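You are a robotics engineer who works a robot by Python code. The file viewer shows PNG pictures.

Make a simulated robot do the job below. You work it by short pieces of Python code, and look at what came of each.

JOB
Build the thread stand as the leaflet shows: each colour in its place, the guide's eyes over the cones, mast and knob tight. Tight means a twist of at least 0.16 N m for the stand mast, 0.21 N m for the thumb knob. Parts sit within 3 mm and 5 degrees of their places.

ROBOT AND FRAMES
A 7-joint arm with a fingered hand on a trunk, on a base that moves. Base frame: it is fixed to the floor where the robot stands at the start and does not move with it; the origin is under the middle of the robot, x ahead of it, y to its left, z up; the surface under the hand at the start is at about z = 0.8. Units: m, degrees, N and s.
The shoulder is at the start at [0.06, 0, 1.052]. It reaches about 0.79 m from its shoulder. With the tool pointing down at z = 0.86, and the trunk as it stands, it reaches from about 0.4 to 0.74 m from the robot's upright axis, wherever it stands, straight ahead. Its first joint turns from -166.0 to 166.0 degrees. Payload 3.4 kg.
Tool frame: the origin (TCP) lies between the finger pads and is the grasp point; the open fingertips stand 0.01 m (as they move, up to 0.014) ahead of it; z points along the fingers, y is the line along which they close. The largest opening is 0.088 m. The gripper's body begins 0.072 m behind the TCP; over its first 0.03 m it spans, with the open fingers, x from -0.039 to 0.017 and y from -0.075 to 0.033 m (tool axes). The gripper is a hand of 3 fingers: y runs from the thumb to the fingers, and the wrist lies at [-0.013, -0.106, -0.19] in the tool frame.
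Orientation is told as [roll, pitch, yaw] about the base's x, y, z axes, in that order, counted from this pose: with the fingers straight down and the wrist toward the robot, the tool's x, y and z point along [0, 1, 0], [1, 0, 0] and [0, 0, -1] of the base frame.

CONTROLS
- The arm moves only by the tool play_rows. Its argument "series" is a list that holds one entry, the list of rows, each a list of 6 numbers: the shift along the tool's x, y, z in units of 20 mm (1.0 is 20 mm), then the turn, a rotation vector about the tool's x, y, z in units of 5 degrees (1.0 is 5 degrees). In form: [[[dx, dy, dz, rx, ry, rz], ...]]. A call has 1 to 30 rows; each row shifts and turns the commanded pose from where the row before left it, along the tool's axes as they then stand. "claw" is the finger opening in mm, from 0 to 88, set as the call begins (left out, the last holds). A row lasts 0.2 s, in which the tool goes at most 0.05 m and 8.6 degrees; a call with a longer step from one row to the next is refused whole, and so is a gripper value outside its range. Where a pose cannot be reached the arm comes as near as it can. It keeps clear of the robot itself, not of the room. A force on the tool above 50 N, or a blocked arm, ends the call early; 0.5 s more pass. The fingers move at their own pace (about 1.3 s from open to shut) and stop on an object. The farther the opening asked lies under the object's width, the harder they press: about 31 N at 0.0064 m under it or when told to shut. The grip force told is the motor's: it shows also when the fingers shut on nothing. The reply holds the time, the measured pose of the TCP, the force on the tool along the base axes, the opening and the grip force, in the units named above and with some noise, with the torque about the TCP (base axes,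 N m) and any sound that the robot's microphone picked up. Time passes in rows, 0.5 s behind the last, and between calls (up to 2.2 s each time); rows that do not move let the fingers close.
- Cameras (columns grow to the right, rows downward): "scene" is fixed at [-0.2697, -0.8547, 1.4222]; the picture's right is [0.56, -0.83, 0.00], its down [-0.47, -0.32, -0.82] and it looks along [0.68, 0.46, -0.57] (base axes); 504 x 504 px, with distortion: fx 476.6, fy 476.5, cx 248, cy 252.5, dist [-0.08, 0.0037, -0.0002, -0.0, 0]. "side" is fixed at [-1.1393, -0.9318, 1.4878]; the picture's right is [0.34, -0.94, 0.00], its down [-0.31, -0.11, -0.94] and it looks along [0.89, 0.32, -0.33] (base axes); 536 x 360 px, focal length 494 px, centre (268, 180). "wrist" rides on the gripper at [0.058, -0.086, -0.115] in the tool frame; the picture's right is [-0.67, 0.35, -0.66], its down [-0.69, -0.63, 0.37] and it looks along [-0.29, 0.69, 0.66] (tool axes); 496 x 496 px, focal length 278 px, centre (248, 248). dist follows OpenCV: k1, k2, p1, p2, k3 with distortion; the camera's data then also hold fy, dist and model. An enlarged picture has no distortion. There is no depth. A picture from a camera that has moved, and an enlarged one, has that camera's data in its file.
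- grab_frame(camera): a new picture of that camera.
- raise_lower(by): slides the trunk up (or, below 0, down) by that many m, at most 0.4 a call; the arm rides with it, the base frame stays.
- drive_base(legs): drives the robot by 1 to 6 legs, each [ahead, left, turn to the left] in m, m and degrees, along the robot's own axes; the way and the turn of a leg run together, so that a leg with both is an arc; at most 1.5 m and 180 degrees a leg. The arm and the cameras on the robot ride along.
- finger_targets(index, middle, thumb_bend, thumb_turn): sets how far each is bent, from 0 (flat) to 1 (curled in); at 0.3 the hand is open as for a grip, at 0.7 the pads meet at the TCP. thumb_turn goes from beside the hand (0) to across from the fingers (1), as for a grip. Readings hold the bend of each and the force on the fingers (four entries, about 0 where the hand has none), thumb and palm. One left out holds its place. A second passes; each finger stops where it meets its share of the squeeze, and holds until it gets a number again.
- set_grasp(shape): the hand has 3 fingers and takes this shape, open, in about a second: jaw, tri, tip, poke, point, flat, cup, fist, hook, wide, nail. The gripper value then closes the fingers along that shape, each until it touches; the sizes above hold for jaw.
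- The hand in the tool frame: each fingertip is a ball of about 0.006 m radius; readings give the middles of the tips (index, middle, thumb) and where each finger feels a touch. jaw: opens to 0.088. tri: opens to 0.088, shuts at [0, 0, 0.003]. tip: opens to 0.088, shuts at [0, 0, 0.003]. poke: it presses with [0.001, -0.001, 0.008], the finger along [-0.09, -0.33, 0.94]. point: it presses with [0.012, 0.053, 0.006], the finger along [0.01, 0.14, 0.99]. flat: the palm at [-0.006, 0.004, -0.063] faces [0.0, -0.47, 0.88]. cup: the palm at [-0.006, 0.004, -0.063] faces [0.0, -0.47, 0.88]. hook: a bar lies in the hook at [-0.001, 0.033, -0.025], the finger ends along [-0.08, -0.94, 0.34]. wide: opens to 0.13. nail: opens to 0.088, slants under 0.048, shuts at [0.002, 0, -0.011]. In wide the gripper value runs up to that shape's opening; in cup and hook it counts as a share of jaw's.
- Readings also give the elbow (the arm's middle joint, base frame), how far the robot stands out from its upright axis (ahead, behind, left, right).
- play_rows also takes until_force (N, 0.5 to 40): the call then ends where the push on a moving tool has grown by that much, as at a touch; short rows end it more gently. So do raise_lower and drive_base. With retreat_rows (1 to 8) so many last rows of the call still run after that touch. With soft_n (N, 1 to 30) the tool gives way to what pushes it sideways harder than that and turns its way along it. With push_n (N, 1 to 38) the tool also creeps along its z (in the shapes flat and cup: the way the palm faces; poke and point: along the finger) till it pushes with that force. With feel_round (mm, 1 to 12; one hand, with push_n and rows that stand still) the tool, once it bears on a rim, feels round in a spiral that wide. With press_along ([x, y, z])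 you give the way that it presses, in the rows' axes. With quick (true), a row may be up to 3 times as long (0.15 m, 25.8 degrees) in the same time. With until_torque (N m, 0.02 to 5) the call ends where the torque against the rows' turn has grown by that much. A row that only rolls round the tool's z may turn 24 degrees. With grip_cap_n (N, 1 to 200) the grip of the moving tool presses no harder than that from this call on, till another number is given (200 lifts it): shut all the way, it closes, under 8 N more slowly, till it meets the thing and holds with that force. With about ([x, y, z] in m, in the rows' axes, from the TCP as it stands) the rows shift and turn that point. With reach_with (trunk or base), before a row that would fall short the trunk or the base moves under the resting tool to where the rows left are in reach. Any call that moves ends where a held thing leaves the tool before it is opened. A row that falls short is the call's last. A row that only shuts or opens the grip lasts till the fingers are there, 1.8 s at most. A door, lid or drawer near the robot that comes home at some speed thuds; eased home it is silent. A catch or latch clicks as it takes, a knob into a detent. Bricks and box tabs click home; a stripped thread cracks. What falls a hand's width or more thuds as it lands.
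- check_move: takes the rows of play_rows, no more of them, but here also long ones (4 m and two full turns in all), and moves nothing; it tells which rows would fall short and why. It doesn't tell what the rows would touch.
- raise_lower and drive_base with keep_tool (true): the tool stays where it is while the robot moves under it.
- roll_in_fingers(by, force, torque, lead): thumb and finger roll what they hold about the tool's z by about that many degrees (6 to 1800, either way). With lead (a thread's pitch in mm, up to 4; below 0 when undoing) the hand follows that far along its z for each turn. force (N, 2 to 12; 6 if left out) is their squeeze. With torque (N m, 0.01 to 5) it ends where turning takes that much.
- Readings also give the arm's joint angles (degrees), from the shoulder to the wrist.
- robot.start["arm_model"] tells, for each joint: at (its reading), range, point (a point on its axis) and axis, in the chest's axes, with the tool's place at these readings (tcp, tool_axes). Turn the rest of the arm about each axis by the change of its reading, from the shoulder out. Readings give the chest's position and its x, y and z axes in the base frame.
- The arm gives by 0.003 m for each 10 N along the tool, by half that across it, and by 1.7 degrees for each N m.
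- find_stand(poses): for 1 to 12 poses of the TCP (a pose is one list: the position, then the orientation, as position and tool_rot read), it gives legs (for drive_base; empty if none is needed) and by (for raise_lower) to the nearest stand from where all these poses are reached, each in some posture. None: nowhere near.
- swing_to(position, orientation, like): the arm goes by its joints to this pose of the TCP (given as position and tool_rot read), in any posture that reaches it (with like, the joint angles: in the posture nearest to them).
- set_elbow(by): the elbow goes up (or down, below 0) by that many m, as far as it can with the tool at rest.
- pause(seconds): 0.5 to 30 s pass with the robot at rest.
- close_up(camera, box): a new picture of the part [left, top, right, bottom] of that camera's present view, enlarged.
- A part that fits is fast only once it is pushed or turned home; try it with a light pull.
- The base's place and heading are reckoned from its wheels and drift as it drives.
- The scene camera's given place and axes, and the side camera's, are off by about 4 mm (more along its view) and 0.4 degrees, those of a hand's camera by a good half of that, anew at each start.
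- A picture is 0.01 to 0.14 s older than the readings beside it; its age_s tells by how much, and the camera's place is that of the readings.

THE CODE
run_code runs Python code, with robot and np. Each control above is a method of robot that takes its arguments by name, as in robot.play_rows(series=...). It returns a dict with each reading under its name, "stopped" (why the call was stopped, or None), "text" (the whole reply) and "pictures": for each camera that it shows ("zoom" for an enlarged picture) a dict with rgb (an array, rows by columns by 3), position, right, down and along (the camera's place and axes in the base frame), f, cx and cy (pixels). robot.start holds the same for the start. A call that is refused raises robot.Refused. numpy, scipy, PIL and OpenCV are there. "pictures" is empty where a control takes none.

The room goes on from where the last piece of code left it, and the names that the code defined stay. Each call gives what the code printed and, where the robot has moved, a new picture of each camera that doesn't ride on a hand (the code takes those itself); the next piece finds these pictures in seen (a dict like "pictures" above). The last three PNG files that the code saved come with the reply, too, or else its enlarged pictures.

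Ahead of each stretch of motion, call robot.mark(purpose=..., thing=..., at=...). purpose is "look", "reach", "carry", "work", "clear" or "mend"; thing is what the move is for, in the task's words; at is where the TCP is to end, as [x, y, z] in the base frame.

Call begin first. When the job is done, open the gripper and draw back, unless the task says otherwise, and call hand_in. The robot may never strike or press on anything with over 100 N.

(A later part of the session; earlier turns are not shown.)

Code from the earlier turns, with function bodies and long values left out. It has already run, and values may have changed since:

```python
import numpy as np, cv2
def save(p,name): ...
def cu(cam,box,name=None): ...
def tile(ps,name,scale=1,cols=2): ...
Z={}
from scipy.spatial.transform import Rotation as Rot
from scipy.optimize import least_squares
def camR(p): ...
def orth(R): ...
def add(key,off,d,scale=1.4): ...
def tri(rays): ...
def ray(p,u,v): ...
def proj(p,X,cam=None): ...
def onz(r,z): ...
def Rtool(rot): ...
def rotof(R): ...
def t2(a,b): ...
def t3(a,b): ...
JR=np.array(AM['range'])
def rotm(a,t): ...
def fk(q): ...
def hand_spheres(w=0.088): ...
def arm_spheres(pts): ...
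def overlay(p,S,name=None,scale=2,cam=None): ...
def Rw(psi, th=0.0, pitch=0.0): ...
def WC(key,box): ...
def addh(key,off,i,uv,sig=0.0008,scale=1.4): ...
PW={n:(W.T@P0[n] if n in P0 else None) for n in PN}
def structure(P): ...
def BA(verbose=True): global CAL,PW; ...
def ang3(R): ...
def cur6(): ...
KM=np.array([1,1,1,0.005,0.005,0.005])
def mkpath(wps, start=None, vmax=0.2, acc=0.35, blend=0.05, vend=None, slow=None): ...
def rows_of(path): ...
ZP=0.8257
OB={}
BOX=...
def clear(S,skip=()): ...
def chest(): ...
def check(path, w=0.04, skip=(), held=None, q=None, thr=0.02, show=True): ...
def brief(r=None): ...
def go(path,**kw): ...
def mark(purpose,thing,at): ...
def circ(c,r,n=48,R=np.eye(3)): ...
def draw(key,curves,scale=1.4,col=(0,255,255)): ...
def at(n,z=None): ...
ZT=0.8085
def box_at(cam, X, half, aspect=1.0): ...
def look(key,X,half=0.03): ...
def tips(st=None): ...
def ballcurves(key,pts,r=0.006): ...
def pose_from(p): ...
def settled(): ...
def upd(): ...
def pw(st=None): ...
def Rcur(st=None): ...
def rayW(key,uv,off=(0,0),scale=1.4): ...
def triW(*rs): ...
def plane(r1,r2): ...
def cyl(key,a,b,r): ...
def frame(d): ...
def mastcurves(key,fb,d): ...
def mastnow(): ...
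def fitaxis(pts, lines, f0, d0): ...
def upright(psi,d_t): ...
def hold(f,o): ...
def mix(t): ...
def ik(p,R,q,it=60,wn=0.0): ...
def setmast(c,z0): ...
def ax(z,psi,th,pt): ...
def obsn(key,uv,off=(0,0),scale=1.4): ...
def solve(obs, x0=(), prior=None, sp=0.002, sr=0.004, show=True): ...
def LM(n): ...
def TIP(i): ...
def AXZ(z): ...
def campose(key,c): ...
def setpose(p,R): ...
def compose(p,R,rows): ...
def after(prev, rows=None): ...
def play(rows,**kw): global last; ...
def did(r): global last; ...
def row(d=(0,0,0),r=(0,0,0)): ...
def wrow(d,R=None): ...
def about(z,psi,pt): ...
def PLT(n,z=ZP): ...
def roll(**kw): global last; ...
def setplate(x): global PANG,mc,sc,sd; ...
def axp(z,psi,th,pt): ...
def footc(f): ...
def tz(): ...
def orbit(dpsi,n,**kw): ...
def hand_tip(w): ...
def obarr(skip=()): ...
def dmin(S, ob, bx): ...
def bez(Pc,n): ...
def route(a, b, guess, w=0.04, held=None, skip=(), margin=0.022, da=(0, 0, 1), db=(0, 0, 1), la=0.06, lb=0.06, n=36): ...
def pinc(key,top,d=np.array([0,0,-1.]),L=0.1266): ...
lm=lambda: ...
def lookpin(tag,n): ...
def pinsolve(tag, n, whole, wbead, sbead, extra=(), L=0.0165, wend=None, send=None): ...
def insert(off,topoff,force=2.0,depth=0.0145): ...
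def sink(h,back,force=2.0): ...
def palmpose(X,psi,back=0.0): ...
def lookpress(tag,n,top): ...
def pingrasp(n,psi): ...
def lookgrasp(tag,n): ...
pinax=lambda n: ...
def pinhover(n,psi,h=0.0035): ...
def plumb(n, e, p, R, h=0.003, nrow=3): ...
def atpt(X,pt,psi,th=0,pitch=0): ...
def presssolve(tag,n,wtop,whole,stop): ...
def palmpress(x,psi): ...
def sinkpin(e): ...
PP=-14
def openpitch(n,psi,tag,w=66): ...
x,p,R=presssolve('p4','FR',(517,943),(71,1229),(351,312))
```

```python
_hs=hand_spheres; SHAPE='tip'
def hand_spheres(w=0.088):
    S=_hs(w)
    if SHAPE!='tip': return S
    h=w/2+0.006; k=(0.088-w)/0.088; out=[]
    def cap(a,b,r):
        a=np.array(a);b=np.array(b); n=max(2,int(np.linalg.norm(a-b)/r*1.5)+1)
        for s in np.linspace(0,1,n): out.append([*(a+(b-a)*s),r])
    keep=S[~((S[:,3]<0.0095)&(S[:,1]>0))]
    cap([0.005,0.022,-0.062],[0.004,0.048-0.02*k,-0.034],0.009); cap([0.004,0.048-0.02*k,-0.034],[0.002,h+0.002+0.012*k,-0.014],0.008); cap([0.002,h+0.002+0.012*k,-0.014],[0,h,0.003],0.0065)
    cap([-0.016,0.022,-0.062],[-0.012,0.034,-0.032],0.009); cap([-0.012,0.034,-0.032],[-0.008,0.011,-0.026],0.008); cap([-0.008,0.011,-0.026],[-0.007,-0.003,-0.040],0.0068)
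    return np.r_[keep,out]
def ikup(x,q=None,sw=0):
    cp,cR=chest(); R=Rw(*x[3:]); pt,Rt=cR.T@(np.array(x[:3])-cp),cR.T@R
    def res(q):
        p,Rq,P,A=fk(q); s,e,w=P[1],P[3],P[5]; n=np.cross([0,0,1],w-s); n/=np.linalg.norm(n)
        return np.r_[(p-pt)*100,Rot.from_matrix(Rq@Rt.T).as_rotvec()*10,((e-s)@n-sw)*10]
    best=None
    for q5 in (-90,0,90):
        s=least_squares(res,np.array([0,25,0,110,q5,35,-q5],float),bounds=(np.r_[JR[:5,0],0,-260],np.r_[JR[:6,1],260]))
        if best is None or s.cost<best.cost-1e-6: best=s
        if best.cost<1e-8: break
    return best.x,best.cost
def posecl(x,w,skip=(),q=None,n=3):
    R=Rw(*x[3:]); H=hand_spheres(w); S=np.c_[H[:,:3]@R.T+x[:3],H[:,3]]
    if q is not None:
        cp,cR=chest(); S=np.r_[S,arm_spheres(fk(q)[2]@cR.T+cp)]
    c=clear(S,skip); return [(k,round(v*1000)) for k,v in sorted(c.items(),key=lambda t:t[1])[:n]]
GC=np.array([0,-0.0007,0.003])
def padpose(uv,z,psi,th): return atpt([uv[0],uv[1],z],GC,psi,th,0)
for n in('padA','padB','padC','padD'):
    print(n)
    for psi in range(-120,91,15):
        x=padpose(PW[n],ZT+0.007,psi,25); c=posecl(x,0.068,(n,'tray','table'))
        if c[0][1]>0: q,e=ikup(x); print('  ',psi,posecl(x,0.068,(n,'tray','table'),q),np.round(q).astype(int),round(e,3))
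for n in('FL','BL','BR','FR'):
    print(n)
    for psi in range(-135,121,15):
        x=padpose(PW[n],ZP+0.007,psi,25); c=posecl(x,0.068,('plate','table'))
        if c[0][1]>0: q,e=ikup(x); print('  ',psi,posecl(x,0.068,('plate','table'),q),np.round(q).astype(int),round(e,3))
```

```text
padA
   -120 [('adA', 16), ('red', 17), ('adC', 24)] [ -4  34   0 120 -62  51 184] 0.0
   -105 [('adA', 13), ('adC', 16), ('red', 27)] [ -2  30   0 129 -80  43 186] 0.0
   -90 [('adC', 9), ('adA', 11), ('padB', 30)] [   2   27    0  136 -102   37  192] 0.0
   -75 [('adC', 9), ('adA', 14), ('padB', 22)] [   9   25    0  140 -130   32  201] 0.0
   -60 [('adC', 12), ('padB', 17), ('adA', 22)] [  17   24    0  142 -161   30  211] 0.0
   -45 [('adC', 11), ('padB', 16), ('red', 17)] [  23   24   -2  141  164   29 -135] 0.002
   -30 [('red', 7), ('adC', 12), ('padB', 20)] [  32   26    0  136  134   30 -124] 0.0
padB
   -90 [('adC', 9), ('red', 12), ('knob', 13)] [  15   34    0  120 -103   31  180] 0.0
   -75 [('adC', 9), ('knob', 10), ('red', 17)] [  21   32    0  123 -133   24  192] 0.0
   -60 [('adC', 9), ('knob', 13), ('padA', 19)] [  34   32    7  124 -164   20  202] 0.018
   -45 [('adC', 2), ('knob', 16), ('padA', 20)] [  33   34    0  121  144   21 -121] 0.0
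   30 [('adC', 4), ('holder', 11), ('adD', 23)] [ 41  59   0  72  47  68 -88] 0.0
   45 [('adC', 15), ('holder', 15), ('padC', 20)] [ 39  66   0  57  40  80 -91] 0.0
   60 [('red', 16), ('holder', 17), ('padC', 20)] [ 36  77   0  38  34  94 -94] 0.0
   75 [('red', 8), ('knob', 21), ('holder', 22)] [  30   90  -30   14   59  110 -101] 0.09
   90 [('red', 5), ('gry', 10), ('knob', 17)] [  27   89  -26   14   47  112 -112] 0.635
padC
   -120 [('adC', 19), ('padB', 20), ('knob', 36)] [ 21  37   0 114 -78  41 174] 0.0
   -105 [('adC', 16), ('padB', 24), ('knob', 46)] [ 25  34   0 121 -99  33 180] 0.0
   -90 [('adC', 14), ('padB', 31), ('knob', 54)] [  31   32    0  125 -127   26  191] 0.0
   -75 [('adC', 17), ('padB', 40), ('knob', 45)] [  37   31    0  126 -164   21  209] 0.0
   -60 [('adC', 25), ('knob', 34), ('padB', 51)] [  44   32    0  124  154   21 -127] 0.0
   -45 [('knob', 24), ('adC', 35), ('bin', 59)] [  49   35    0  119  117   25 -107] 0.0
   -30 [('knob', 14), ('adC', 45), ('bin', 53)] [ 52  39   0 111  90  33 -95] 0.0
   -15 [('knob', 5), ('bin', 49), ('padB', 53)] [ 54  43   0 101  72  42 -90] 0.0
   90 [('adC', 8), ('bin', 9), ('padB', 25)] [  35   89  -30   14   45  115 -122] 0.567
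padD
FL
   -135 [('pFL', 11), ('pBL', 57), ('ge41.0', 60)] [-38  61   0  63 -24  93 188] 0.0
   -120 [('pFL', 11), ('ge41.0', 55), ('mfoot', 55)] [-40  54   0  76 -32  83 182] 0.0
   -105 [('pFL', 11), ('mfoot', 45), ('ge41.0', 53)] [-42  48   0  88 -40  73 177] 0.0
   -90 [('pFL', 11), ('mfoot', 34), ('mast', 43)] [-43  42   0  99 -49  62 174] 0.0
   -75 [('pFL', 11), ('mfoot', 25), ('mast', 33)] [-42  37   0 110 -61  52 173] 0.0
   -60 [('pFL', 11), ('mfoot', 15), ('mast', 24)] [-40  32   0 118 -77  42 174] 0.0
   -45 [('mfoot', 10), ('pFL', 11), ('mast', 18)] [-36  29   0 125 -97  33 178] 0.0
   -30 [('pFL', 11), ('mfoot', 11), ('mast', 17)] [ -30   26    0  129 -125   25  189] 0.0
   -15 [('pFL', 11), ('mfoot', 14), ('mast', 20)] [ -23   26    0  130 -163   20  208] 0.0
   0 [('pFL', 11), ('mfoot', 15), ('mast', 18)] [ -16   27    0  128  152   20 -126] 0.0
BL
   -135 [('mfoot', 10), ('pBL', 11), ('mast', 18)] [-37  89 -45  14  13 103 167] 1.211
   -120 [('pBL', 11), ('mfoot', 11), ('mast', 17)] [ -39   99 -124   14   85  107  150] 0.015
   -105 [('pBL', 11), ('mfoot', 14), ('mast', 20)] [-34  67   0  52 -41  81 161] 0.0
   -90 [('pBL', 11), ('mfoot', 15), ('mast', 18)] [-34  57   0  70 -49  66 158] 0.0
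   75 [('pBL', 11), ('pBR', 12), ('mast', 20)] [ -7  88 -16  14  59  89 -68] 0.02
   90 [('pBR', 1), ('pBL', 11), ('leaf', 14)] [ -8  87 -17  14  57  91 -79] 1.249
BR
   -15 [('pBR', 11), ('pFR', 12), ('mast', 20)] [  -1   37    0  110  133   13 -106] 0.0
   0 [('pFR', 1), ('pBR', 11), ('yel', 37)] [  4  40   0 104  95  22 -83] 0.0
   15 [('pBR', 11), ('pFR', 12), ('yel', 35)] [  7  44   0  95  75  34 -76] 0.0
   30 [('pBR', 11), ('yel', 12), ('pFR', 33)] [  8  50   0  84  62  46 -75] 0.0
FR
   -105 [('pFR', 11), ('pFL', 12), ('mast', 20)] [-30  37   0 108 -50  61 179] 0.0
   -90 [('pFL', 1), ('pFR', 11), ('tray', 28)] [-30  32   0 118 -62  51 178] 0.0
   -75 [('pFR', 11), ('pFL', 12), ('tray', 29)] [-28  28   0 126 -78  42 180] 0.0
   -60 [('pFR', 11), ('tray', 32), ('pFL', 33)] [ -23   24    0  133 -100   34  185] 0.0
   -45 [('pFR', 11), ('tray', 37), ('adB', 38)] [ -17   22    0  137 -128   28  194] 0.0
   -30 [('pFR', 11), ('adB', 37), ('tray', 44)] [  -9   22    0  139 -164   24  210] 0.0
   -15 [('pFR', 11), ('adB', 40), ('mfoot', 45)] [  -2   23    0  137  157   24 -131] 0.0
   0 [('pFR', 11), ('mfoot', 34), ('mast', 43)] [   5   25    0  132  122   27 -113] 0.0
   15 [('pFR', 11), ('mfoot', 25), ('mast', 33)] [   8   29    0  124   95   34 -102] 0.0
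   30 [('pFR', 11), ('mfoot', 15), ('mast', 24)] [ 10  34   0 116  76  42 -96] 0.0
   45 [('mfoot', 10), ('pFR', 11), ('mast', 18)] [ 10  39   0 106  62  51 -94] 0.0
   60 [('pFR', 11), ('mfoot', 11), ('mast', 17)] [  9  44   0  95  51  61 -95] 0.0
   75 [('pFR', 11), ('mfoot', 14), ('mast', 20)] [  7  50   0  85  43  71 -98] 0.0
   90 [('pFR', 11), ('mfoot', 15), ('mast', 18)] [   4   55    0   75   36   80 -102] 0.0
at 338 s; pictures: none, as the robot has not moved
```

```python
for th in (-35,-45):
  for n in('BL','FL'):
    print(n,th)
    for psi in range(-60,61,15):
        x=padpose(PW[n],ZP+0.007,psi,th); c=posecl(x,0.068,('plate','table'))
        if c[0][1]>-2: q,e=ikup(x); print('  ',psi,posecl(x,0.068,('plate','table'),q),np.round(q).astype(int),round(e,3))
for n in('padD',):
  for th in (-25,-15,0,10,18):
    print(n,th)
    for psi in range(-120,91,10):
        x=padpose(PW[n],ZT+0.007,psi,th); c=posecl(x,0.066,(n,'tray','table'))
        if c[0][1]>-1: q,e=ikup(x); print('  ',psi,posecl(x,0.066,(n,'tray','table'),q),np.round(q).astype(int),round(e,3))
for n in('padA','padB','padC'):
  for th in (-40,0,12):
    print(n,th)
    for psi in range(-105,91,15):
        x=padpose(PW[n],ZT+0.007,psi,th); c=posecl(x,0.068,(n,'tray','table'))
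        if c[0][1]>4: q,e=ikup(x); print('  ',psi,posecl(x,0.068,(n,'tray','table'),q),np.round(q).astype(int),round(e,3))
```

```text
BL -35
   -60 [('pBL', 3), ('block2', 24), ('leaf2', 29)] [-38  91 -68  14  27  96  70] 3.279
   -45 [('pBL', 3), ('pallet', 34), ('pFL', 53)] [-40  92 -71  14  26  93  59] 0.762
   -30 [('pBL', 3), ('pallet', 30), ('mfoot', 56)] [-34  79   0  30 -48  85  62] 0.0
   -15 [('pBL', 3), ('pallet', 29), ('mfoot', 45)] [-34  64   0  58 -55  67  65] 0.0
   0 [('pBL', 3), ('pallet', 30), ('pFL', 31)] [-34  55   0  75 -65  52  65] 0.0
   15 [('pBL', 3), ('pFL', 6), ('mfoot', 26)] [-33  49   0  88 -78  39  68] 0.0
FL -35
   -60 [('pFL', 3), ('mfoot', 8), ('mast', 17)] [-36  68   0  51 -34  98  91] 0.0
   -45 [('pFL', 3), ('mfoot', 12), ('mast', 21)] [-39  60   0  66 -40  86  87] 0.0
   -30 [('pFL', 3), ('mfoot', 19), ('mast', 28)] [-41  53   0  79 -48  75  84] 0.0
   -15 [('pFL', 3), ('mfoot', 27), ('mast', 36)] [-43  47   0  91 -57  64  83] 0.0
   0 [('pFL', 3), ('mfoot', 37), ('mast', 45)] [-43  41   0 103 -69  53  84] 0.0
   15 [('pFL', 3), ('mfoot', 47), ('mast', 56)] [-42  36   0 113 -85  43  87] 0.0
   30 [('pFL', 3), ('ge41.0', 57), ('mfoot', 58)] [ -39   31    0  121 -107   35   95] 0.0
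   45 [('pFL', 3), ('ge41.0', 52), ('ge40.78', 64)] [ -34   28    0  128 -136   29  109] 0.0
   60 [('pFL', 3), ('ge41.0', 49), ('mfoot', 56)] [ -19   27   10  131 -164   27  116] 0.031
BL -45
   -60 [('block2', 3), ('pBL', 7), ('leaf2', 11)] [-38  92 -67  14  24  97  65] 7.627
   -45 [('pBL', 7), ('pallet', 29), ('block2', 43)] [-41  94 -75  14  26  94  54] 3.087
   -30 [('pBL', 7), ('pallet', 28), ('ghub', 41)] [-43  98 -99  14  46  92  43] 0.397
   -15 [('pBL', 7), ('pallet', 27), ('ge40.35', 41)] [-36  74   0  44 -57  78  57] 0.0
   0 [('pBL', 7), ('pallet', 29), ('mfoot', 35)] [-37  61   0  68 -67  62  61] 0.0
   15 [('pBL', 7), ('pFL', 21), ('mfoot', 26)] [-36  53   0  84 -81  48  66] 0.0
FL -45
   -60 [('pFL', 7), ('mfoot', 8), ('mast', 16)] [-36  86  -1  22 -36 115  77] 0.0
   -45 [('pFL', 7), ('mfoot', 13), ('mast', 22)] [-39  71   0  50 -41  98  77] 0.0
   -30 [('pFL', 7), ('mfoot', 19), ('mast', 28)] [-42  61   0  68 -48  85  76] 0.0
   -15 [('pFL', 7), ('mfoot', 27), ('mast', 36)] [-45  54   0  83 -57  73  76] 0.0
   0 [('pFL', 7), ('mfoot', 37), ('mast', 45)] [-46  47   0  96 -68  62  78] 0.0
   15 [('pFL', 7), ('mfoot', 47), ('mast', 56)] [-46  41   0 109 -84  53  83] 0.0
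   30 [('pFL', 7), ('ge41.0', 51), ('mfoot', 58)] [ -44   36    0  119 -104   45   91] 0.0
   45 [('pFL', 7), ('ge41.0', 49), ('ge40.78', 62)] [ -39   32    0  128 -130   40  102] 0.0
   60 [('pFL', 7), ('ge41.0', 48), ('mfoot', 56)] [ -32   29    0  133 -160   39  114] 0.0
padD -25
padD -15
padD 0
padD 10
   -50 [('block', 0), ('blk', 3), ('leaf', 12)] [ 15  53   0  78 -47  18  79] 0.0
padD 18
   -50 [('block', 2), ('blk', 3), ('gry', 14)] [ 18  52   0  83 -50   8  85] 0.0
padA -40
   90 [('adA', 8), ('adC', 14), ('padB', 31)] [  41   36    0  120   72   56 -206] 0.0
padA 0
   -105 [('adC', 12), ('adA', 13), ('red', 19)] [  2  36   0 110 -46  54 137] 0.0
   -90 [('adC', 8), ('adA', 11), ('red', 27)] [  2  32   0 117 -57  46 134] 0.0
   -75 [('adC', 12), ('adA', 14), ('padB', 20)] [  3  28   0 124 -70  37 133] 0.0
   -60 [('padB', 17), ('adC', 19), ('adA', 21)] [  6  25   0 129 -87  29 135] 0.0
   -45 [('red', 15), ('padB', 18), ('adC', 24)] [  10   23    0  133 -111   22  142] 0.0
   60 [('red', 6), ('adA', 15), ('adC', 25)] [  33   37    0  108   51   51 -132] 0.0
   75 [('adA', 7), ('red', 9), ('adC', 17)] [  32   41    0  101   42   59 -136] 0.0
   90 [('adA', 5), ('red', 11), ('adC', 14)] [  30   44    0   93   34   67 -141] 0.0
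padA 12
   -105 [('adA', 13), ('adC', 14), ('red', 26)] [  0  31   0 120 -59  46 158] 0.0
   -90 [('adC', 8), ('adA', 11), ('padB', 30)] [  2  28   0 127 -75  38 158] 0.0
   -75 [('adC', 10), ('adA', 14), ('padB', 22)] [  6  25   0 133 -95  30 162] 0.0
   -60 [('adC', 15), ('padB', 17), ('adA', 22)] [  11   23    0  136 -121   24  170] 0.0
   -45 [('padB', 17), ('adC', 17), ('red', 17)] [  17   22    0  138 -157   19  187] 0.0
   -30 [('red', 7), ('padB', 22), ('adC', 23)] [  24   23    0  137  162   19 -150] 0.0
padB -40
   90 [('adC', 8), ('red', 10), ('padA', 17)] [  44   48    0   95   63   62 -192] 0.0
padB 0
   -45 [('red', 11), ('adC', 15), ('padA', 20)] [  21   33    0  116 -100   15  120] 0.0
   45 [('adC', 10), ('red', 20), ('padC', 20)] [  38   46    0   90   50   51 -118] 0.0
   60 [('red', 11), ('adC', 18), ('padC', 20)] [  37   51    0   80   43   62 -123] 0.0
   75 [('red', 6), ('knob', 23), ('padC', 23)] [  36   57    0   70   36   72 -129] 0.0
   90 [('red', 6), ('knob', 18), ('padA', 28)] [  34   62    0   60   30   82 -135] 0.0
padB 12
   -75 [('red', 10), ('knob', 11), ('adC', 18)] [ 17  34   0 116 -90  25 145] 0.0
   -60 [('red', 13), ('knob', 16), ('adC', 19)] [  21   32    0  119 -116   16  155] 0.0
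   -45 [('adC', 12), ('padA', 20), ('knob', 22)] [  28   32    2  119 -164   10  185] 0.001
   45 [('adC', 14), ('holder', 19), ('padC', 20)] [  38   55    0   76   43   64 -104] 0.0
   60 [('red', 14), ('padC', 20), ('adC', 23)] [  37   61    0   64   37   75 -109] 0.0
   75 [('red', 7), ('knob', 22), ('padC', 24)] [  35   67    0   51   31   86 -115] 0.0
   90 [('red', 6), ('knob', 18), ('padA', 30)] [  32   75    0   37   25   98 -122] 0.0
padC -40
   -90 [('adC', 14), ('adD', 21), ('padB', 22)] [ 19  63   0  67 -48  81  79] 0.0
   15 [('knob', 6), ('adC', 11), ('padB', 19)] [  38   32    0  129  162   34 -227] 0.0
   30 [('adC', 7), ('padB', 14), ('knob', 15)] [  45   34    0  126  131   37 -215] 0.0
   75 [('adC', 6), ('padB', 22), ('knob', 46)] [  56   46    0  100   66   60 -194] 0.0
   90 [('adC', 11), ('padB', 30), ('bin', 53)] [  56   52    0   88   54   71 -193] 0.0
padC 0
   -105 [('adC', 16), ('padB', 23), ('knob', 39)] [ 23  41   0 101 -54  47 123] 0.0
   -90 [('adC', 14), ('padB', 31), ('red', 32)] [ 25  37   0 108 -65  37 119] 0.0
   -75 [('adC', 17), ('red', 27), ('padB', 39)] [ 27  34   0 113 -78  27 118] 0.0
   -60 [('adC', 24), ('knob', 32), ('red', 40)] [ 31  32   0 117 -98  17 122] 0.0
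   -45 [('knob', 21), ('adC', 32), ('padB', 56)] [  36   31    0  119 -138    8  145] 0.0
   -30 [('knob', 9), ('adC', 39), ('padB', 63)] [  40   31    0  118  133    8 -142] 0.0
   30 [('knob', 14), ('padB', 22), ('adC', 39)] [  50   44    0   95   53   48 -118] 0.0
   45 [('padB', 17), ('knob', 22), ('adC', 28)] [  49   49    0   86   45   58 -123] 0.0
   60 [('padB', 17), ('adC', 18), ('bin', 26)] [  48   54    0   76   38   69 -128] 0.0
   75 [('adC', 10), ('bin', 20), ('padB', 22)] [  47   59    0   66   31   78 -135] 0.0
   90 [('adC', 8), ('bin', 20), ('padB', 30)] [  44   64    0   57   25   88 -142] 0.0
padC 12
   -105 [('adC', 16), ('padB', 24), ('knob', 42)] [ 24  36   0 111 -70  37 145] 0.0
   -90 [('adC', 14), ('padB', 31), ('red', 42)] [ 27  33   0 117 -87  27 146] 0.0
   -75 [('adC', 17), ('padB', 40), ('knob', 45)] [  32   31    0  120 -112   18  154] 0.0
   -60 [('adC', 25), ('knob', 34), ('padB', 50)] [  37   31    0  121 -156   11  181] 0.0
   -45 [('knob', 24), ('adC', 34), ('padB', 59)] [  42   32    0  119  139   12 -130] 0.0
   -30 [('knob', 13), ('adC', 44), ('padB', 63)] [  46   34    0  115   99   19 -106] 0.0
   30 [('knob', 11), ('bin', 23), ('padB', 23)] [  50   52    0   81   45   61 -104] 0.0
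   45 [('bin', 12), ('knob', 16), ('padB', 18)] [  49   57    0   70   38   72 -109] 0.0
   60 [('bin', 7), ('padB', 17), ('adC', 21)] [  47   63    0   59   32   82 -115] 0.0
   75 [('bin', 10), ('adC', 12), ('padB', 21)] [  44   70    0   47   26   92 -121] 0.0
   90 [('adC', 8), ('bin', 17), ('padB', 28)] [  42   76    0   35   20  102 -129] 0.0
at 338 s; pictures: none, as the robot has not moved
```

```python
look('s_pd',PW['padD']+[0,0,0.01],0.06); look('d_pd',PW['padD']+[0,0,0.02],0.06)
def cone(n,c=None,z0=ZT): 
    c=PW[n] if c is None else c
    return [circ(np.r_[c[:2],z0+0.008],0.029),circ(np.r_[c[:2],z0+0.102],0.0185),circ(np.r_[c[:2],z0+0.1115],0.0095)]
cv=[circ(PW['padD'],0.0285),circ(PW['padD'],0.0065)]+cone('blk')+cone('gry')+[np.array([[0.643,v,z] for v in np.linspace(-0.585,-0.3,10)]) for z in(0.8015,0.868)]+[np.array([[0.64,v,ZT] for v in np.linspace(-0.56,-0.3,10)])]
print([k for k in Z if k[0]=='w'][-30:])
tile([draw('s_pd',cv),draw('d_pd',cv),draw('w_g4',cv),draw('w_g3',cv)],'a.png')
```

```text
['w_h2e', 'w_h2et', 'w_t0', 'w_t1', 'w_t2', 'w_t3', 'w_t4', 'w_t5', 'w_h2f', 'w_h2ft', 'w_h2g', 'w_h2gt', 'w_p2', 'w_p2b', 'w_g3', 'w_h3', 'w_h3t', 'w_h3b', 'w_h3bt', 'w_p3', 'w_p3b', 'w_g4', 'w_h4', 'w_h4t', 'w_h4b', 'w_h4bt', 'w_h4c', 'w_h4ct', 'w_p4', 'w_p4b']
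at 338 s; pictures: a.png
```

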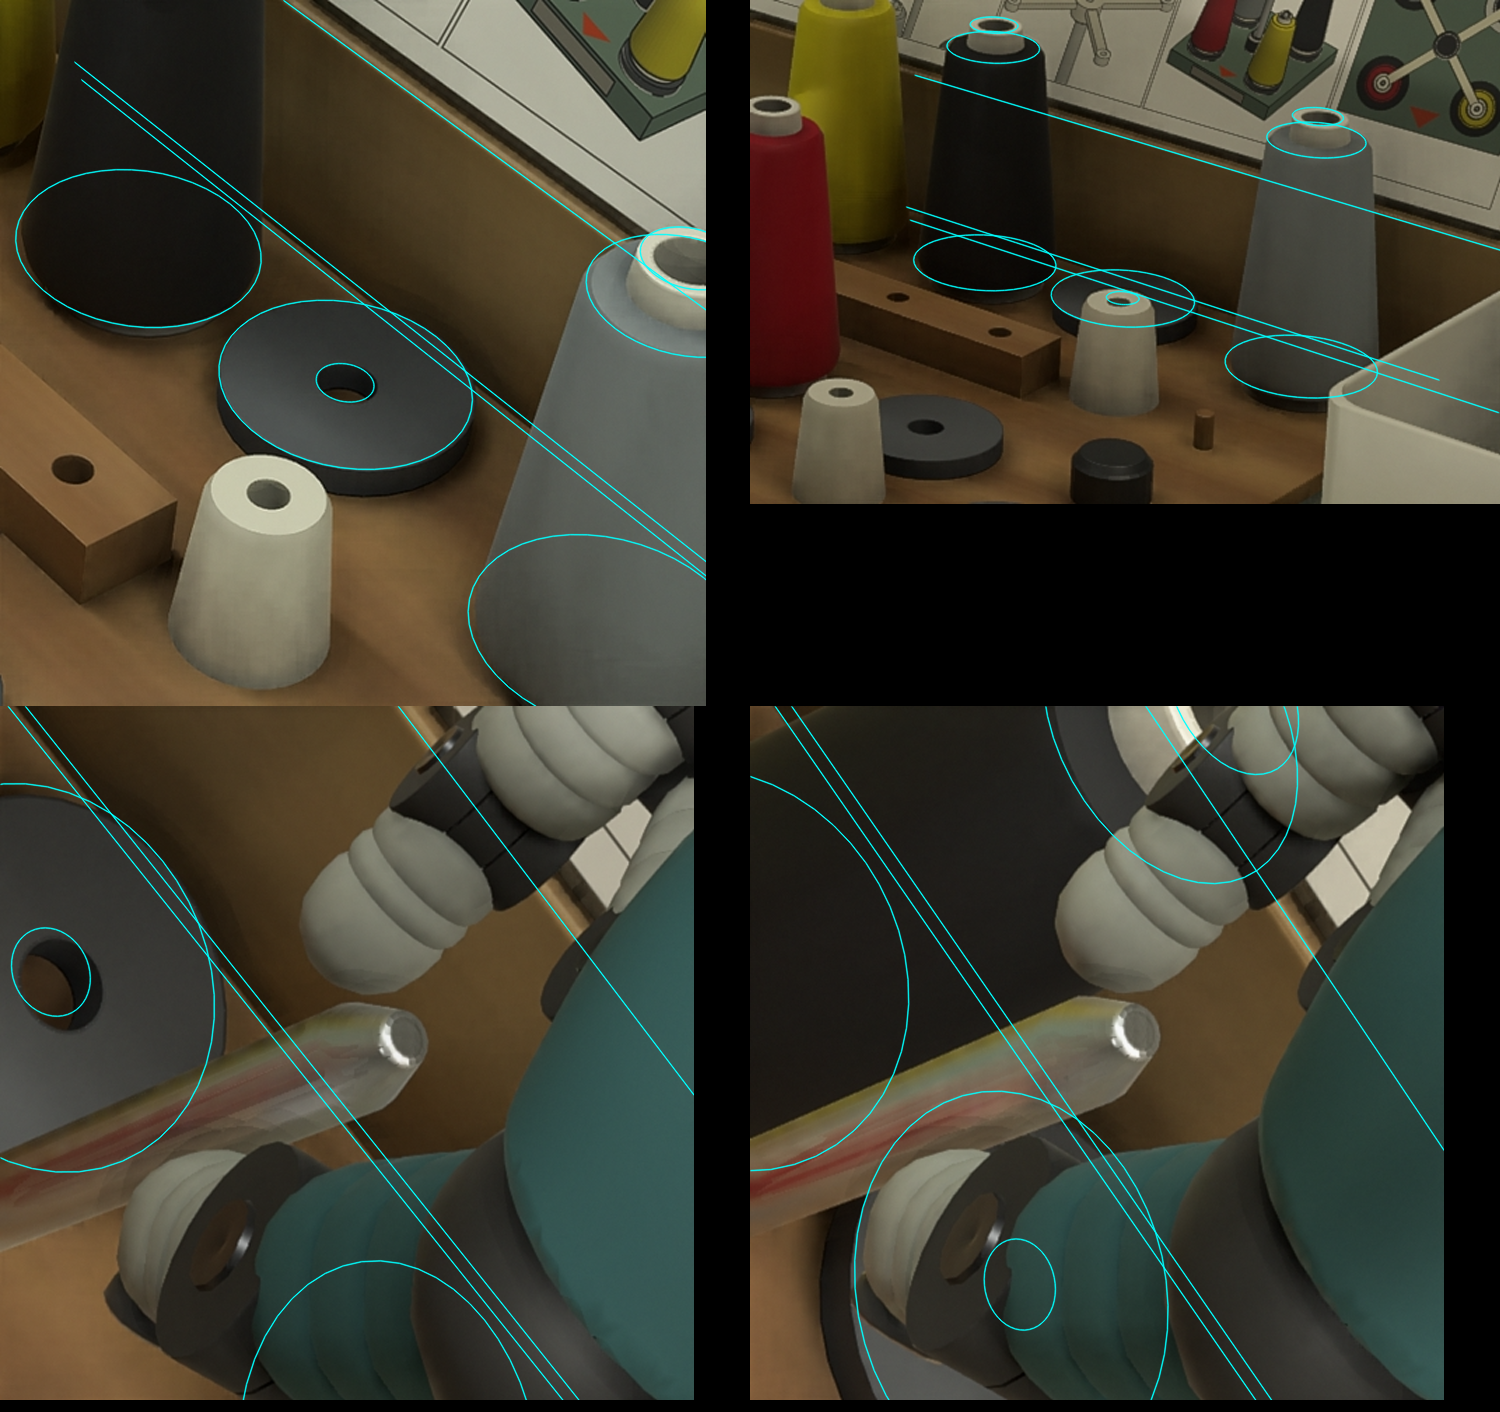

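```python
BOX['block']=((0.645,-0.585,0.8),(0.85,-0.16,0.871))
def padsph(r=0.0285):
    return np.array([[ (r-0.005)*np.cos(a),(r-0.005)*np.sin(a),-0.003,0.0055] for a in np.linspace(0,2*np.pi,16,endpoint=False)])
c0=cur6(); up=c0.copy(); up[2]=0.98
g=padpose(PW['padB'],ZT+0.007,48,25); print(g)
wps=[up,[0.435,-0.27,0.995,30,8,-5],[g[0]-0.004,g[1]+0.008,0.955,48,25,0],[g[0],g[1],0.88,48,25,0],g]
pB=mkpath(wps,vmax=0.22,blend=[0.02,0.06,0.06,0.02],slow=(0.012,0.03)); print(np.round(pB,3))
check(pB[:5],w=0.062,skip=('pFR',),thr=0.03); check(pB[4:],w=0.068,skip=('tray','table'),thr=0.03)
print(robot.check_move(series=[rows_of(pB)])['text'])
```

```text
[ 0.4606 -0.4478  0.8182 48.     25.      0.    ]
[[  0.452  -0.187   0.878  22.      0.    -14.   ]
 [  0.452  -0.187   0.885  22.      0.    -14.   ]
 [  0.452  -0.187   0.904  22.      0.    -14.   ]
 [  0.452  -0.187   0.936  22.      0.    -14.   ]
 [  0.452  -0.187   0.964  22.021   0.021 -13.976]
 [  0.45   -0.194   0.98   22.732   0.732 -13.177]
 [  0.447  -0.213   0.985  24.507   2.507 -11.179]
 [  0.441  -0.241   0.989  27.226   5.22   -8.218]
 [  0.439  -0.274   0.99   30.478   8.402  -5.634]
 [  0.44   -0.307   0.986  33.912  11.692  -3.958]
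 [  0.444  -0.34    0.979  37.404  14.993  -2.943]
 [  0.448  -0.373   0.971  40.897  18.292  -1.973]
 [  0.452  -0.406   0.962  44.363  21.565  -1.01 ]
 [  0.456  -0.43    0.947  46.869  23.932  -0.314]
 [  0.458  -0.442   0.925  47.937  24.94   -0.018]
 [  0.46   -0.446   0.892  48.     25.      0.   ]
 [  0.461  -0.448   0.858  48.     25.      0.   ]
 [  0.461  -0.448   0.837  48.     25.      0.   ]
 [  0.461  -0.448   0.828  48.     25.      0.   ]
 [  0.461  -0.448   0.823  48.     25.      0.   ]
 [  0.461  -0.448   0.818  48.     25.      0.   ]]
rows 4 ikerr 0.0 qend [ -73    0  -73  134   99   17 -113] margin 11.0 {'mast': (25, 0)}
rows 16 ikerr 0.0 qend [ 42  68   7  53  33  81 -89] margin 14.0 {'padB': (4, 15), 'holder': (16, 15), 'adC': (17, 15), 'pFR': (18, 0), 'padC': (20, 15), 'red': (22, 15), 'adD': (24, 15), 'mast': (26, 0)}
every row is in reach
fingertips at the last pose, as now bent (base frame): [[0.287, -0.573, 0.815], [0.261, -0.613, 0.851], [0.219, -0.606, 0.815]]
at 338 s; pictures: scene, side
```

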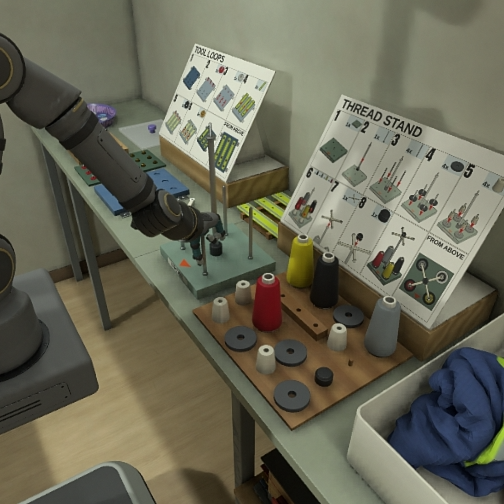

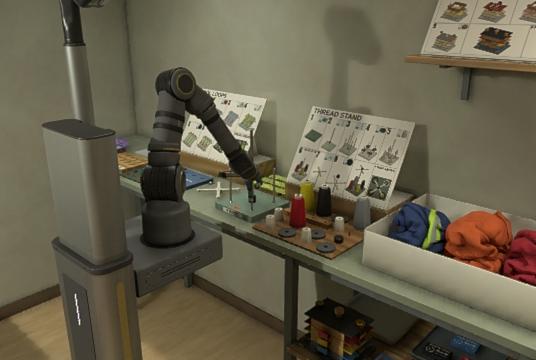

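```python
def lookpad(tag,n,c=None,extra=[]):
    c=PW[n] if c is None else c
    look('w_'+tag,c,0.05); look('s_'+tag,c,0.045); look('d_'+tag,c,0.04)
    cv=[circ(c,0.0285),circ(c,0.0065),circ(c-[0,0,0.008],0.0285)]+extra
    tile([draw(k,cv+ballcurves(k,tips()[[0,2]])) for k in('w_'+tag,'s_'+tag,'d_'+tag)],'a.png')
mark('reach','pad',g); go(pB,claw=68); lookpad('pb','padB')
```

```text
t 342.6 stop None pose [ 0.4606 -0.4478  0.8182] [48. 25.  0.] F [ 0.9 -0.6  2. ] T [-0.01  0.06  0.  ] w 0.0686 gf 0.1 q [20.9, 73.4, -37.1, 53.1, 72.0, 95.1, -99.7] chestz 1.0488
    finger forces: [0.1, 0.0, 0.0, 0.0, 1.8, 0.0]
    fingertips: [[-0.0009, 0.0401, 0.0028], [-0.007, -0.0034, -0.0404], [0.0009, -0.0408, 0.0027]]
    touch: [-, -, [-0.0038, -0.0452, 0.0092]]
    joints allow a turn about the tool's z of: [180.0, -10.0]
    meas-believed mm [2.3 1.8 0. ] reading-believed [ 1.6  1.  -0.1] deg [ 0.5 -0.3 -0.6]
at 343 s; pictures: scene, side, a.png
```

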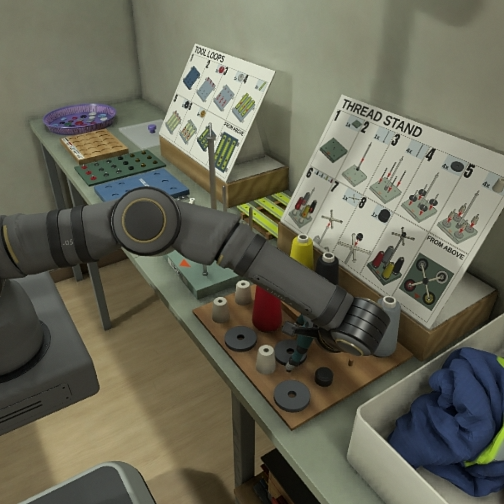

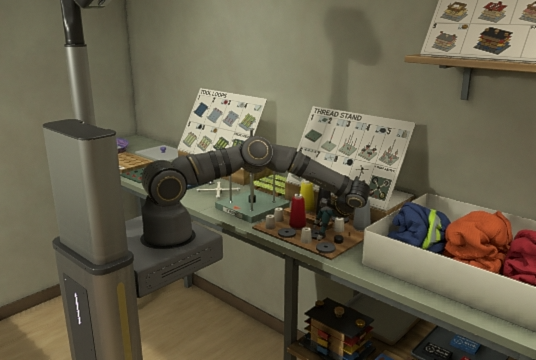

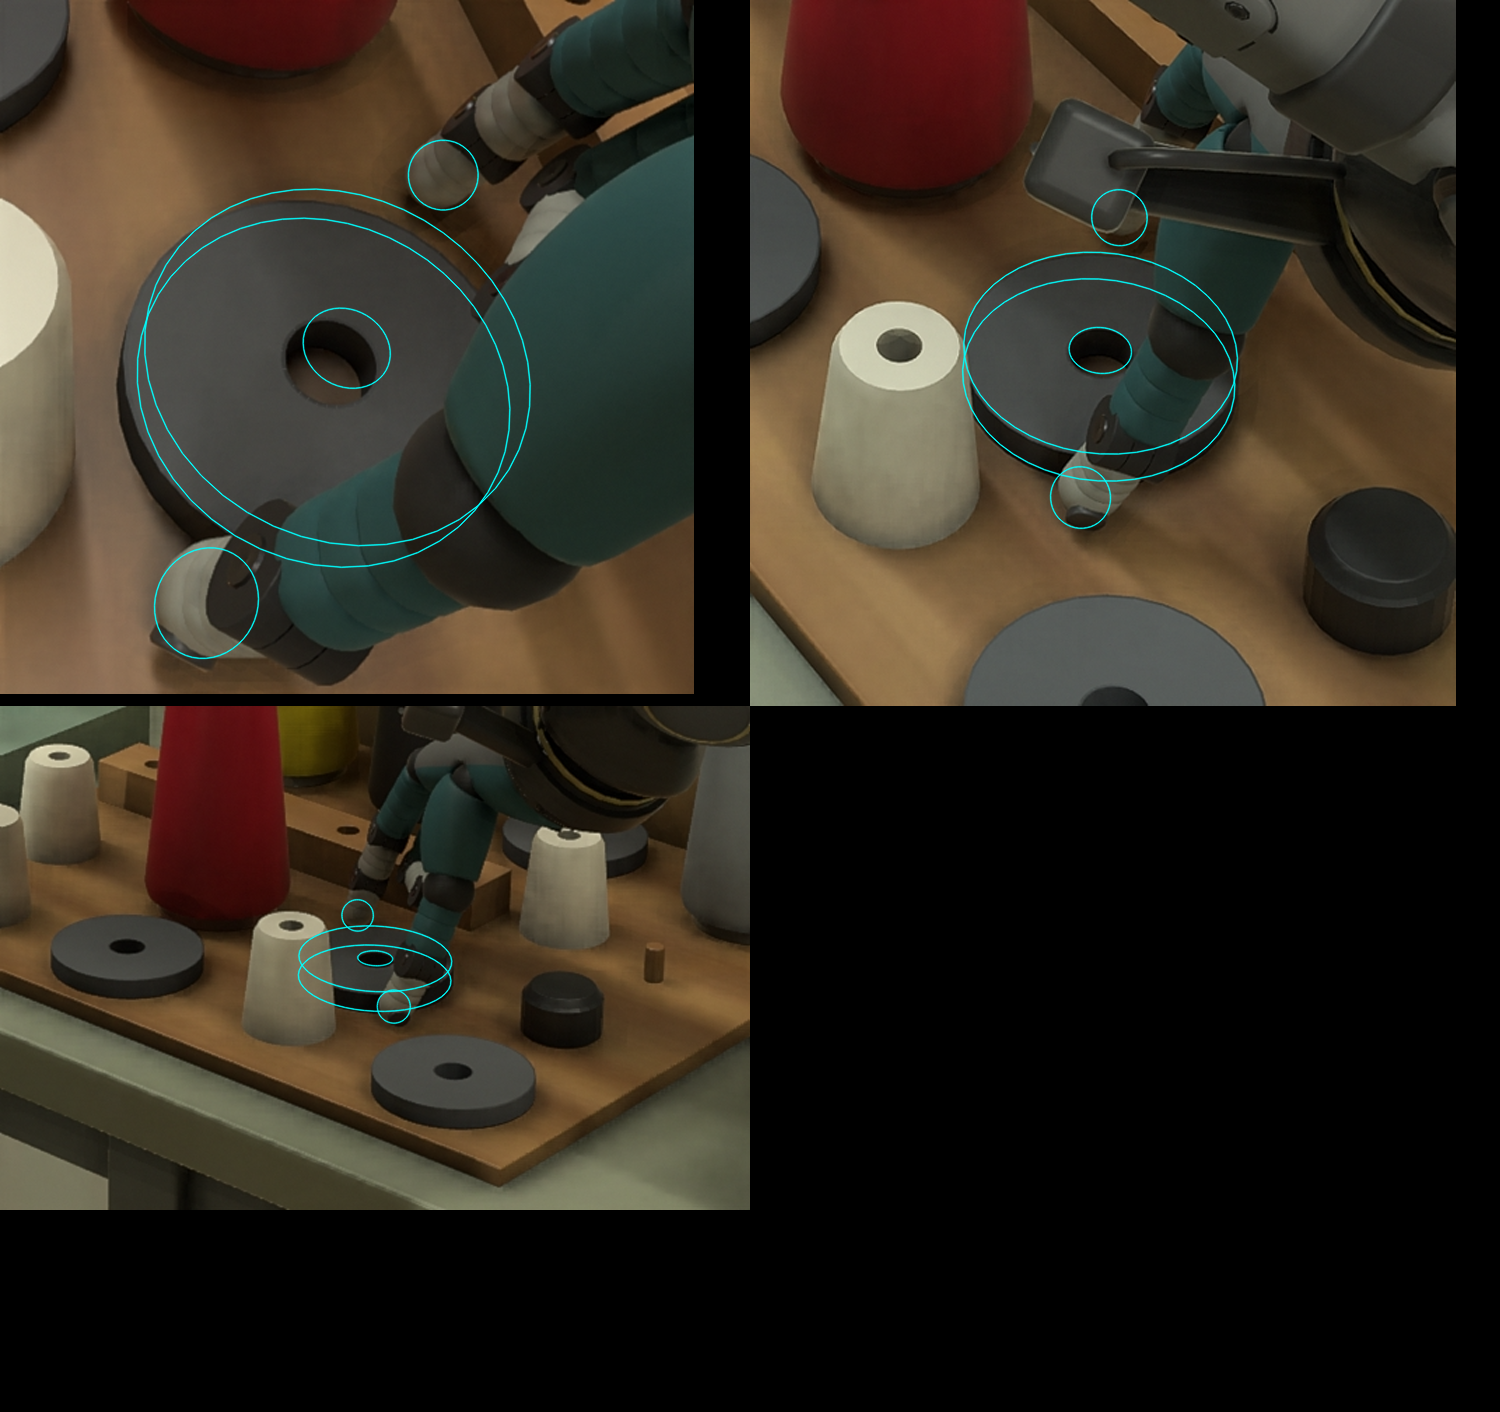

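```python
play([row()]*2,claw=0,grip_cap_n=6); lookpad('pb2','padB'); OB.pop('padB',None)
```

```text
t 344.2 stop None pose [ 0.4606 -0.4478  0.8182] [48. 25.  0.] F [ 0.3 -0.9  0.8] T [-0.06  0.08  0.02] w 0.0507 gf 6.4 q [20.9, 73.4, -37.1, 53.2, 71.9, 95.1, -99.7] chestz 1.0488
    mean force: [-0.25, -0.37, 2.04]
    finger forces: [5.4, 0.0, 0.0, 0.1, 7.3, 0.0]
    fingertips: [[0.0001, 0.0284, 0.0029], [-0.007, -0.0031, -0.0433], [0.001, -0.036, 0.0013]]
    touch: [[-0.0007, 0.0236, 0.0022], -, [0.0, -0.0338, 0.0042]]
    joints allow a turn about the tool's z of: [180.0, -10.0]
    meas-believed mm [ 2.   1.7 -0.2] reading-believed [ 1.3  0.9 -0.3] deg [ 0.5 -0.3 -0.4]
at 344 s; pictures: scene, side, a.png
```

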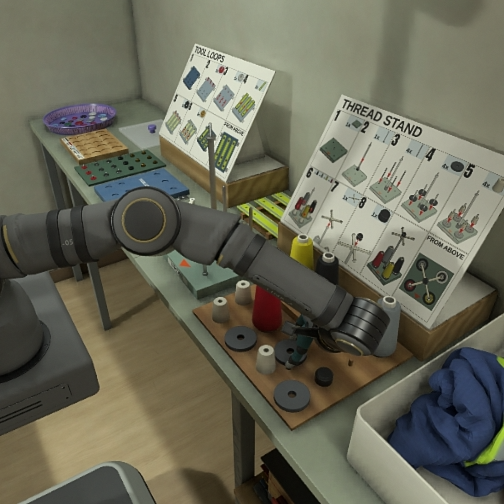

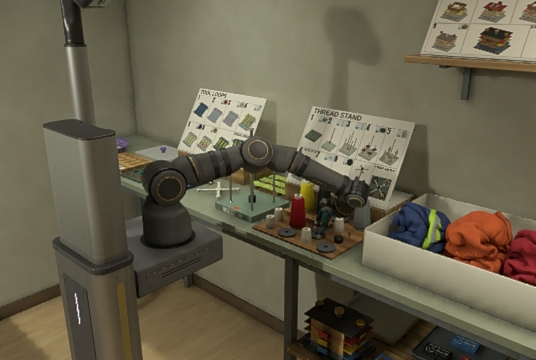

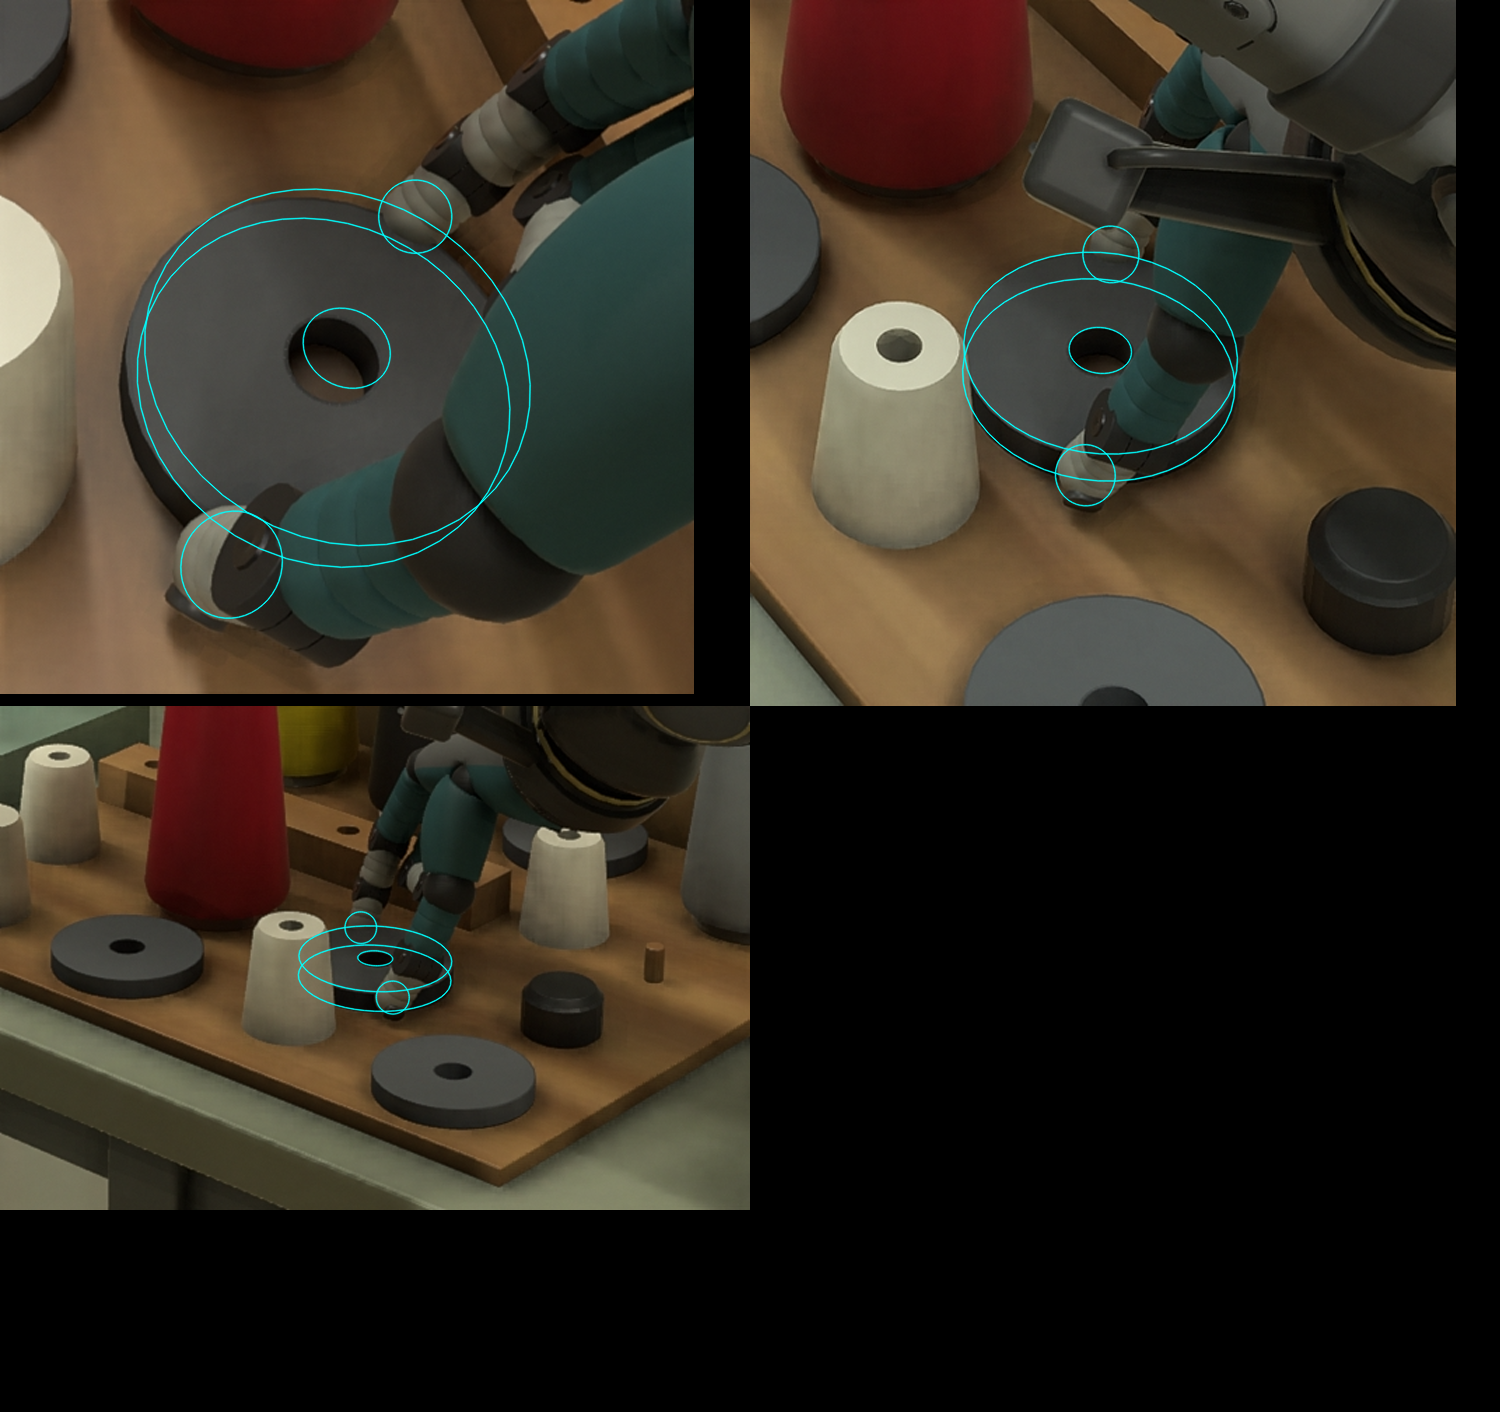

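```python
def inhand(key,uv,ztop,off=(0,0)):
    X=onz(rayW(key,uv,off),ztop); return Rcur().T@(X-pw())
hc=inhand('w_pb2',(334,361),0.8166); print('hole top in tool',hc*1000)
def heldpad(hc,R):  # spheres in bench axes relative to the TCP
    S=padsph(); S[:,:3]+=R@hc; S[:,2]-=0.001; return S
PT=0.954
hv=atpt([*PW['BR'][:2],PT+0.008+0.007],hc,22,25); c0=cur6()
wps=[[c0[0],c0[1],0.95,48,25,0],[0.50,-0.33,0.985,35,25,0],[hv[0],hv[1]-0.002,0.995,22,25,0],hv]
pB=mkpath(wps,vmax=0.22,acc=0.3,blend=[0.05,0.06,0.02],slow=(0.01,0.04)); print(np.round(pB,3))
q1=check(pB,w=0.055,held=heldpad(hc,Rcur()),skip=('tray','table'),thr=0.04)
dn=atpt([*PW['BR'][:2],ZP+0.008],hc,22,25); check(np.array([hv+(dn-hv)*s for s in np.linspace(0,1,8)]),w=0.068,q=q1,thr=0.04,skip=('plate',));
```

```text
hole top in tool [ 1.1456 -3.8088  2.3205]
[[ 0.461 -0.448  0.818 48.    25.     0.   ]
 [ 0.461 -0.448  0.824 48.    25.     0.   ]
 [ 0.461 -0.448  0.841 48.    25.     0.   ]
 [ 0.461 -0.448  0.87  48.    25.     0.   ]
 [ 0.461 -0.448  0.907 47.975 25.     0.   ]
 [ 0.463 -0.441  0.935 47.228 25.     0.   ]
 [ 0.468 -0.425  0.954 45.441 25.     0.   ]
 [ 0.477 -0.399  0.965 42.579 25.     0.   ]
 [ 0.489 -0.364  0.975 38.794 25.     0.   ]
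 [ 0.501 -0.328  0.983 35.021 25.     0.   ]
 [ 0.514 -0.291  0.988 31.399 25.     0.   ]
 [ 0.528 -0.254  0.99  27.913 25.     0.   ]
 [ 0.539 -0.223  0.993 25.012 25.     0.   ]
 [ 0.547 -0.203  0.993 23.05  25.     0.   ]
 [ 0.55  -0.192  0.985 22.119 25.     0.   ]
 [ 0.551 -0.19   0.976 22.001 25.     0.   ]
 [ 0.551 -0.189  0.971 22.    25.     0.   ]]
rows 16 ikerr 0.0 qend [ 18  32  14  87  43  45 -48] margin 21.0 {'H:adC': (4, 0), 'adC': (17, 0), 'H:pBR': (17, 15), 'holder': (17, 0), 'pBR': (23, 15), 'adD': (25, 0), 'padC': (26, 0), 'red': (26, 0), 'H:red': (29, 6), 'H:holder': (32, 0), 'H:knob': (33, 0), 'H:padC': (34, 0), 'knob': (34, 0), 'H:padA': (36, 0), 'bin': (38, 0)}
rows 7 ikerr 0.0 qend [ 22  49  19  89  50  32 -66] margin 57.0 {'pBR': (13, 1), 'yel': (21, 6), 'pFR': (23, 6), 'table': (25, 6), 'red': (36, 6)}
at 344 s; pictures: none, as the robot has not moved
```

```python
mark('carry','pad',dn); go(pB)
def lookhover(tag,n,hc,r=0.0285,rh=0.0065):
    c=pw()+Rcur()@hc; top=np.r_[PW[n][:2],PT]
    look('w_'+tag,c,0.04); look('s_'+tag,top+[0,0,0.01],0.035); look('d_'+tag,top+[0,0,0.01],0.03)
    cv=[circ(c,r),circ(c,rh)]
    tile([draw(k,cv+pinc(k,top,np.array([0,0,-1.]))+ballcurves(k,tips()[[0,2]])) for k in('w_'+tag,'s_'+tag,'d_'+tag)],'a.png')
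lookhover('pb3','BR',hc)
```

```text
t 348.0 stop None pose [ 0.5506 -0.1894  0.9706] [22. 25. -0.] F [-0.1  0.1  0.6] T [-0.01 -0.02  0.  ] w 0.0508 gf 6.1 q [-22.8, 38.4, -42.0, 86.7, 76.1, 63.6, -60.8] chestz 1.0513
    finger forces: [5.9, 0.0, 0.0, 0.1, 5.9, 0.1]
    fingertips: [[0.0001, 0.0284, 0.0029], [-0.007, -0.0023, -0.0493], [0.001, -0.036, 0.0013]]
    touch: [[0.0, 0.0236, 0.003], -, [0.0016, -0.0316, 0.0023]]
    joints allow a turn about the tool's z of: [120.0, -70.0]
    meas-believed mm [0.5 2.  1.4] reading-believed [-0.6  1.9  1.1] deg [ 0.7  0.2 -0.1]
at 348 s; pictures: scene, side, a.png
```

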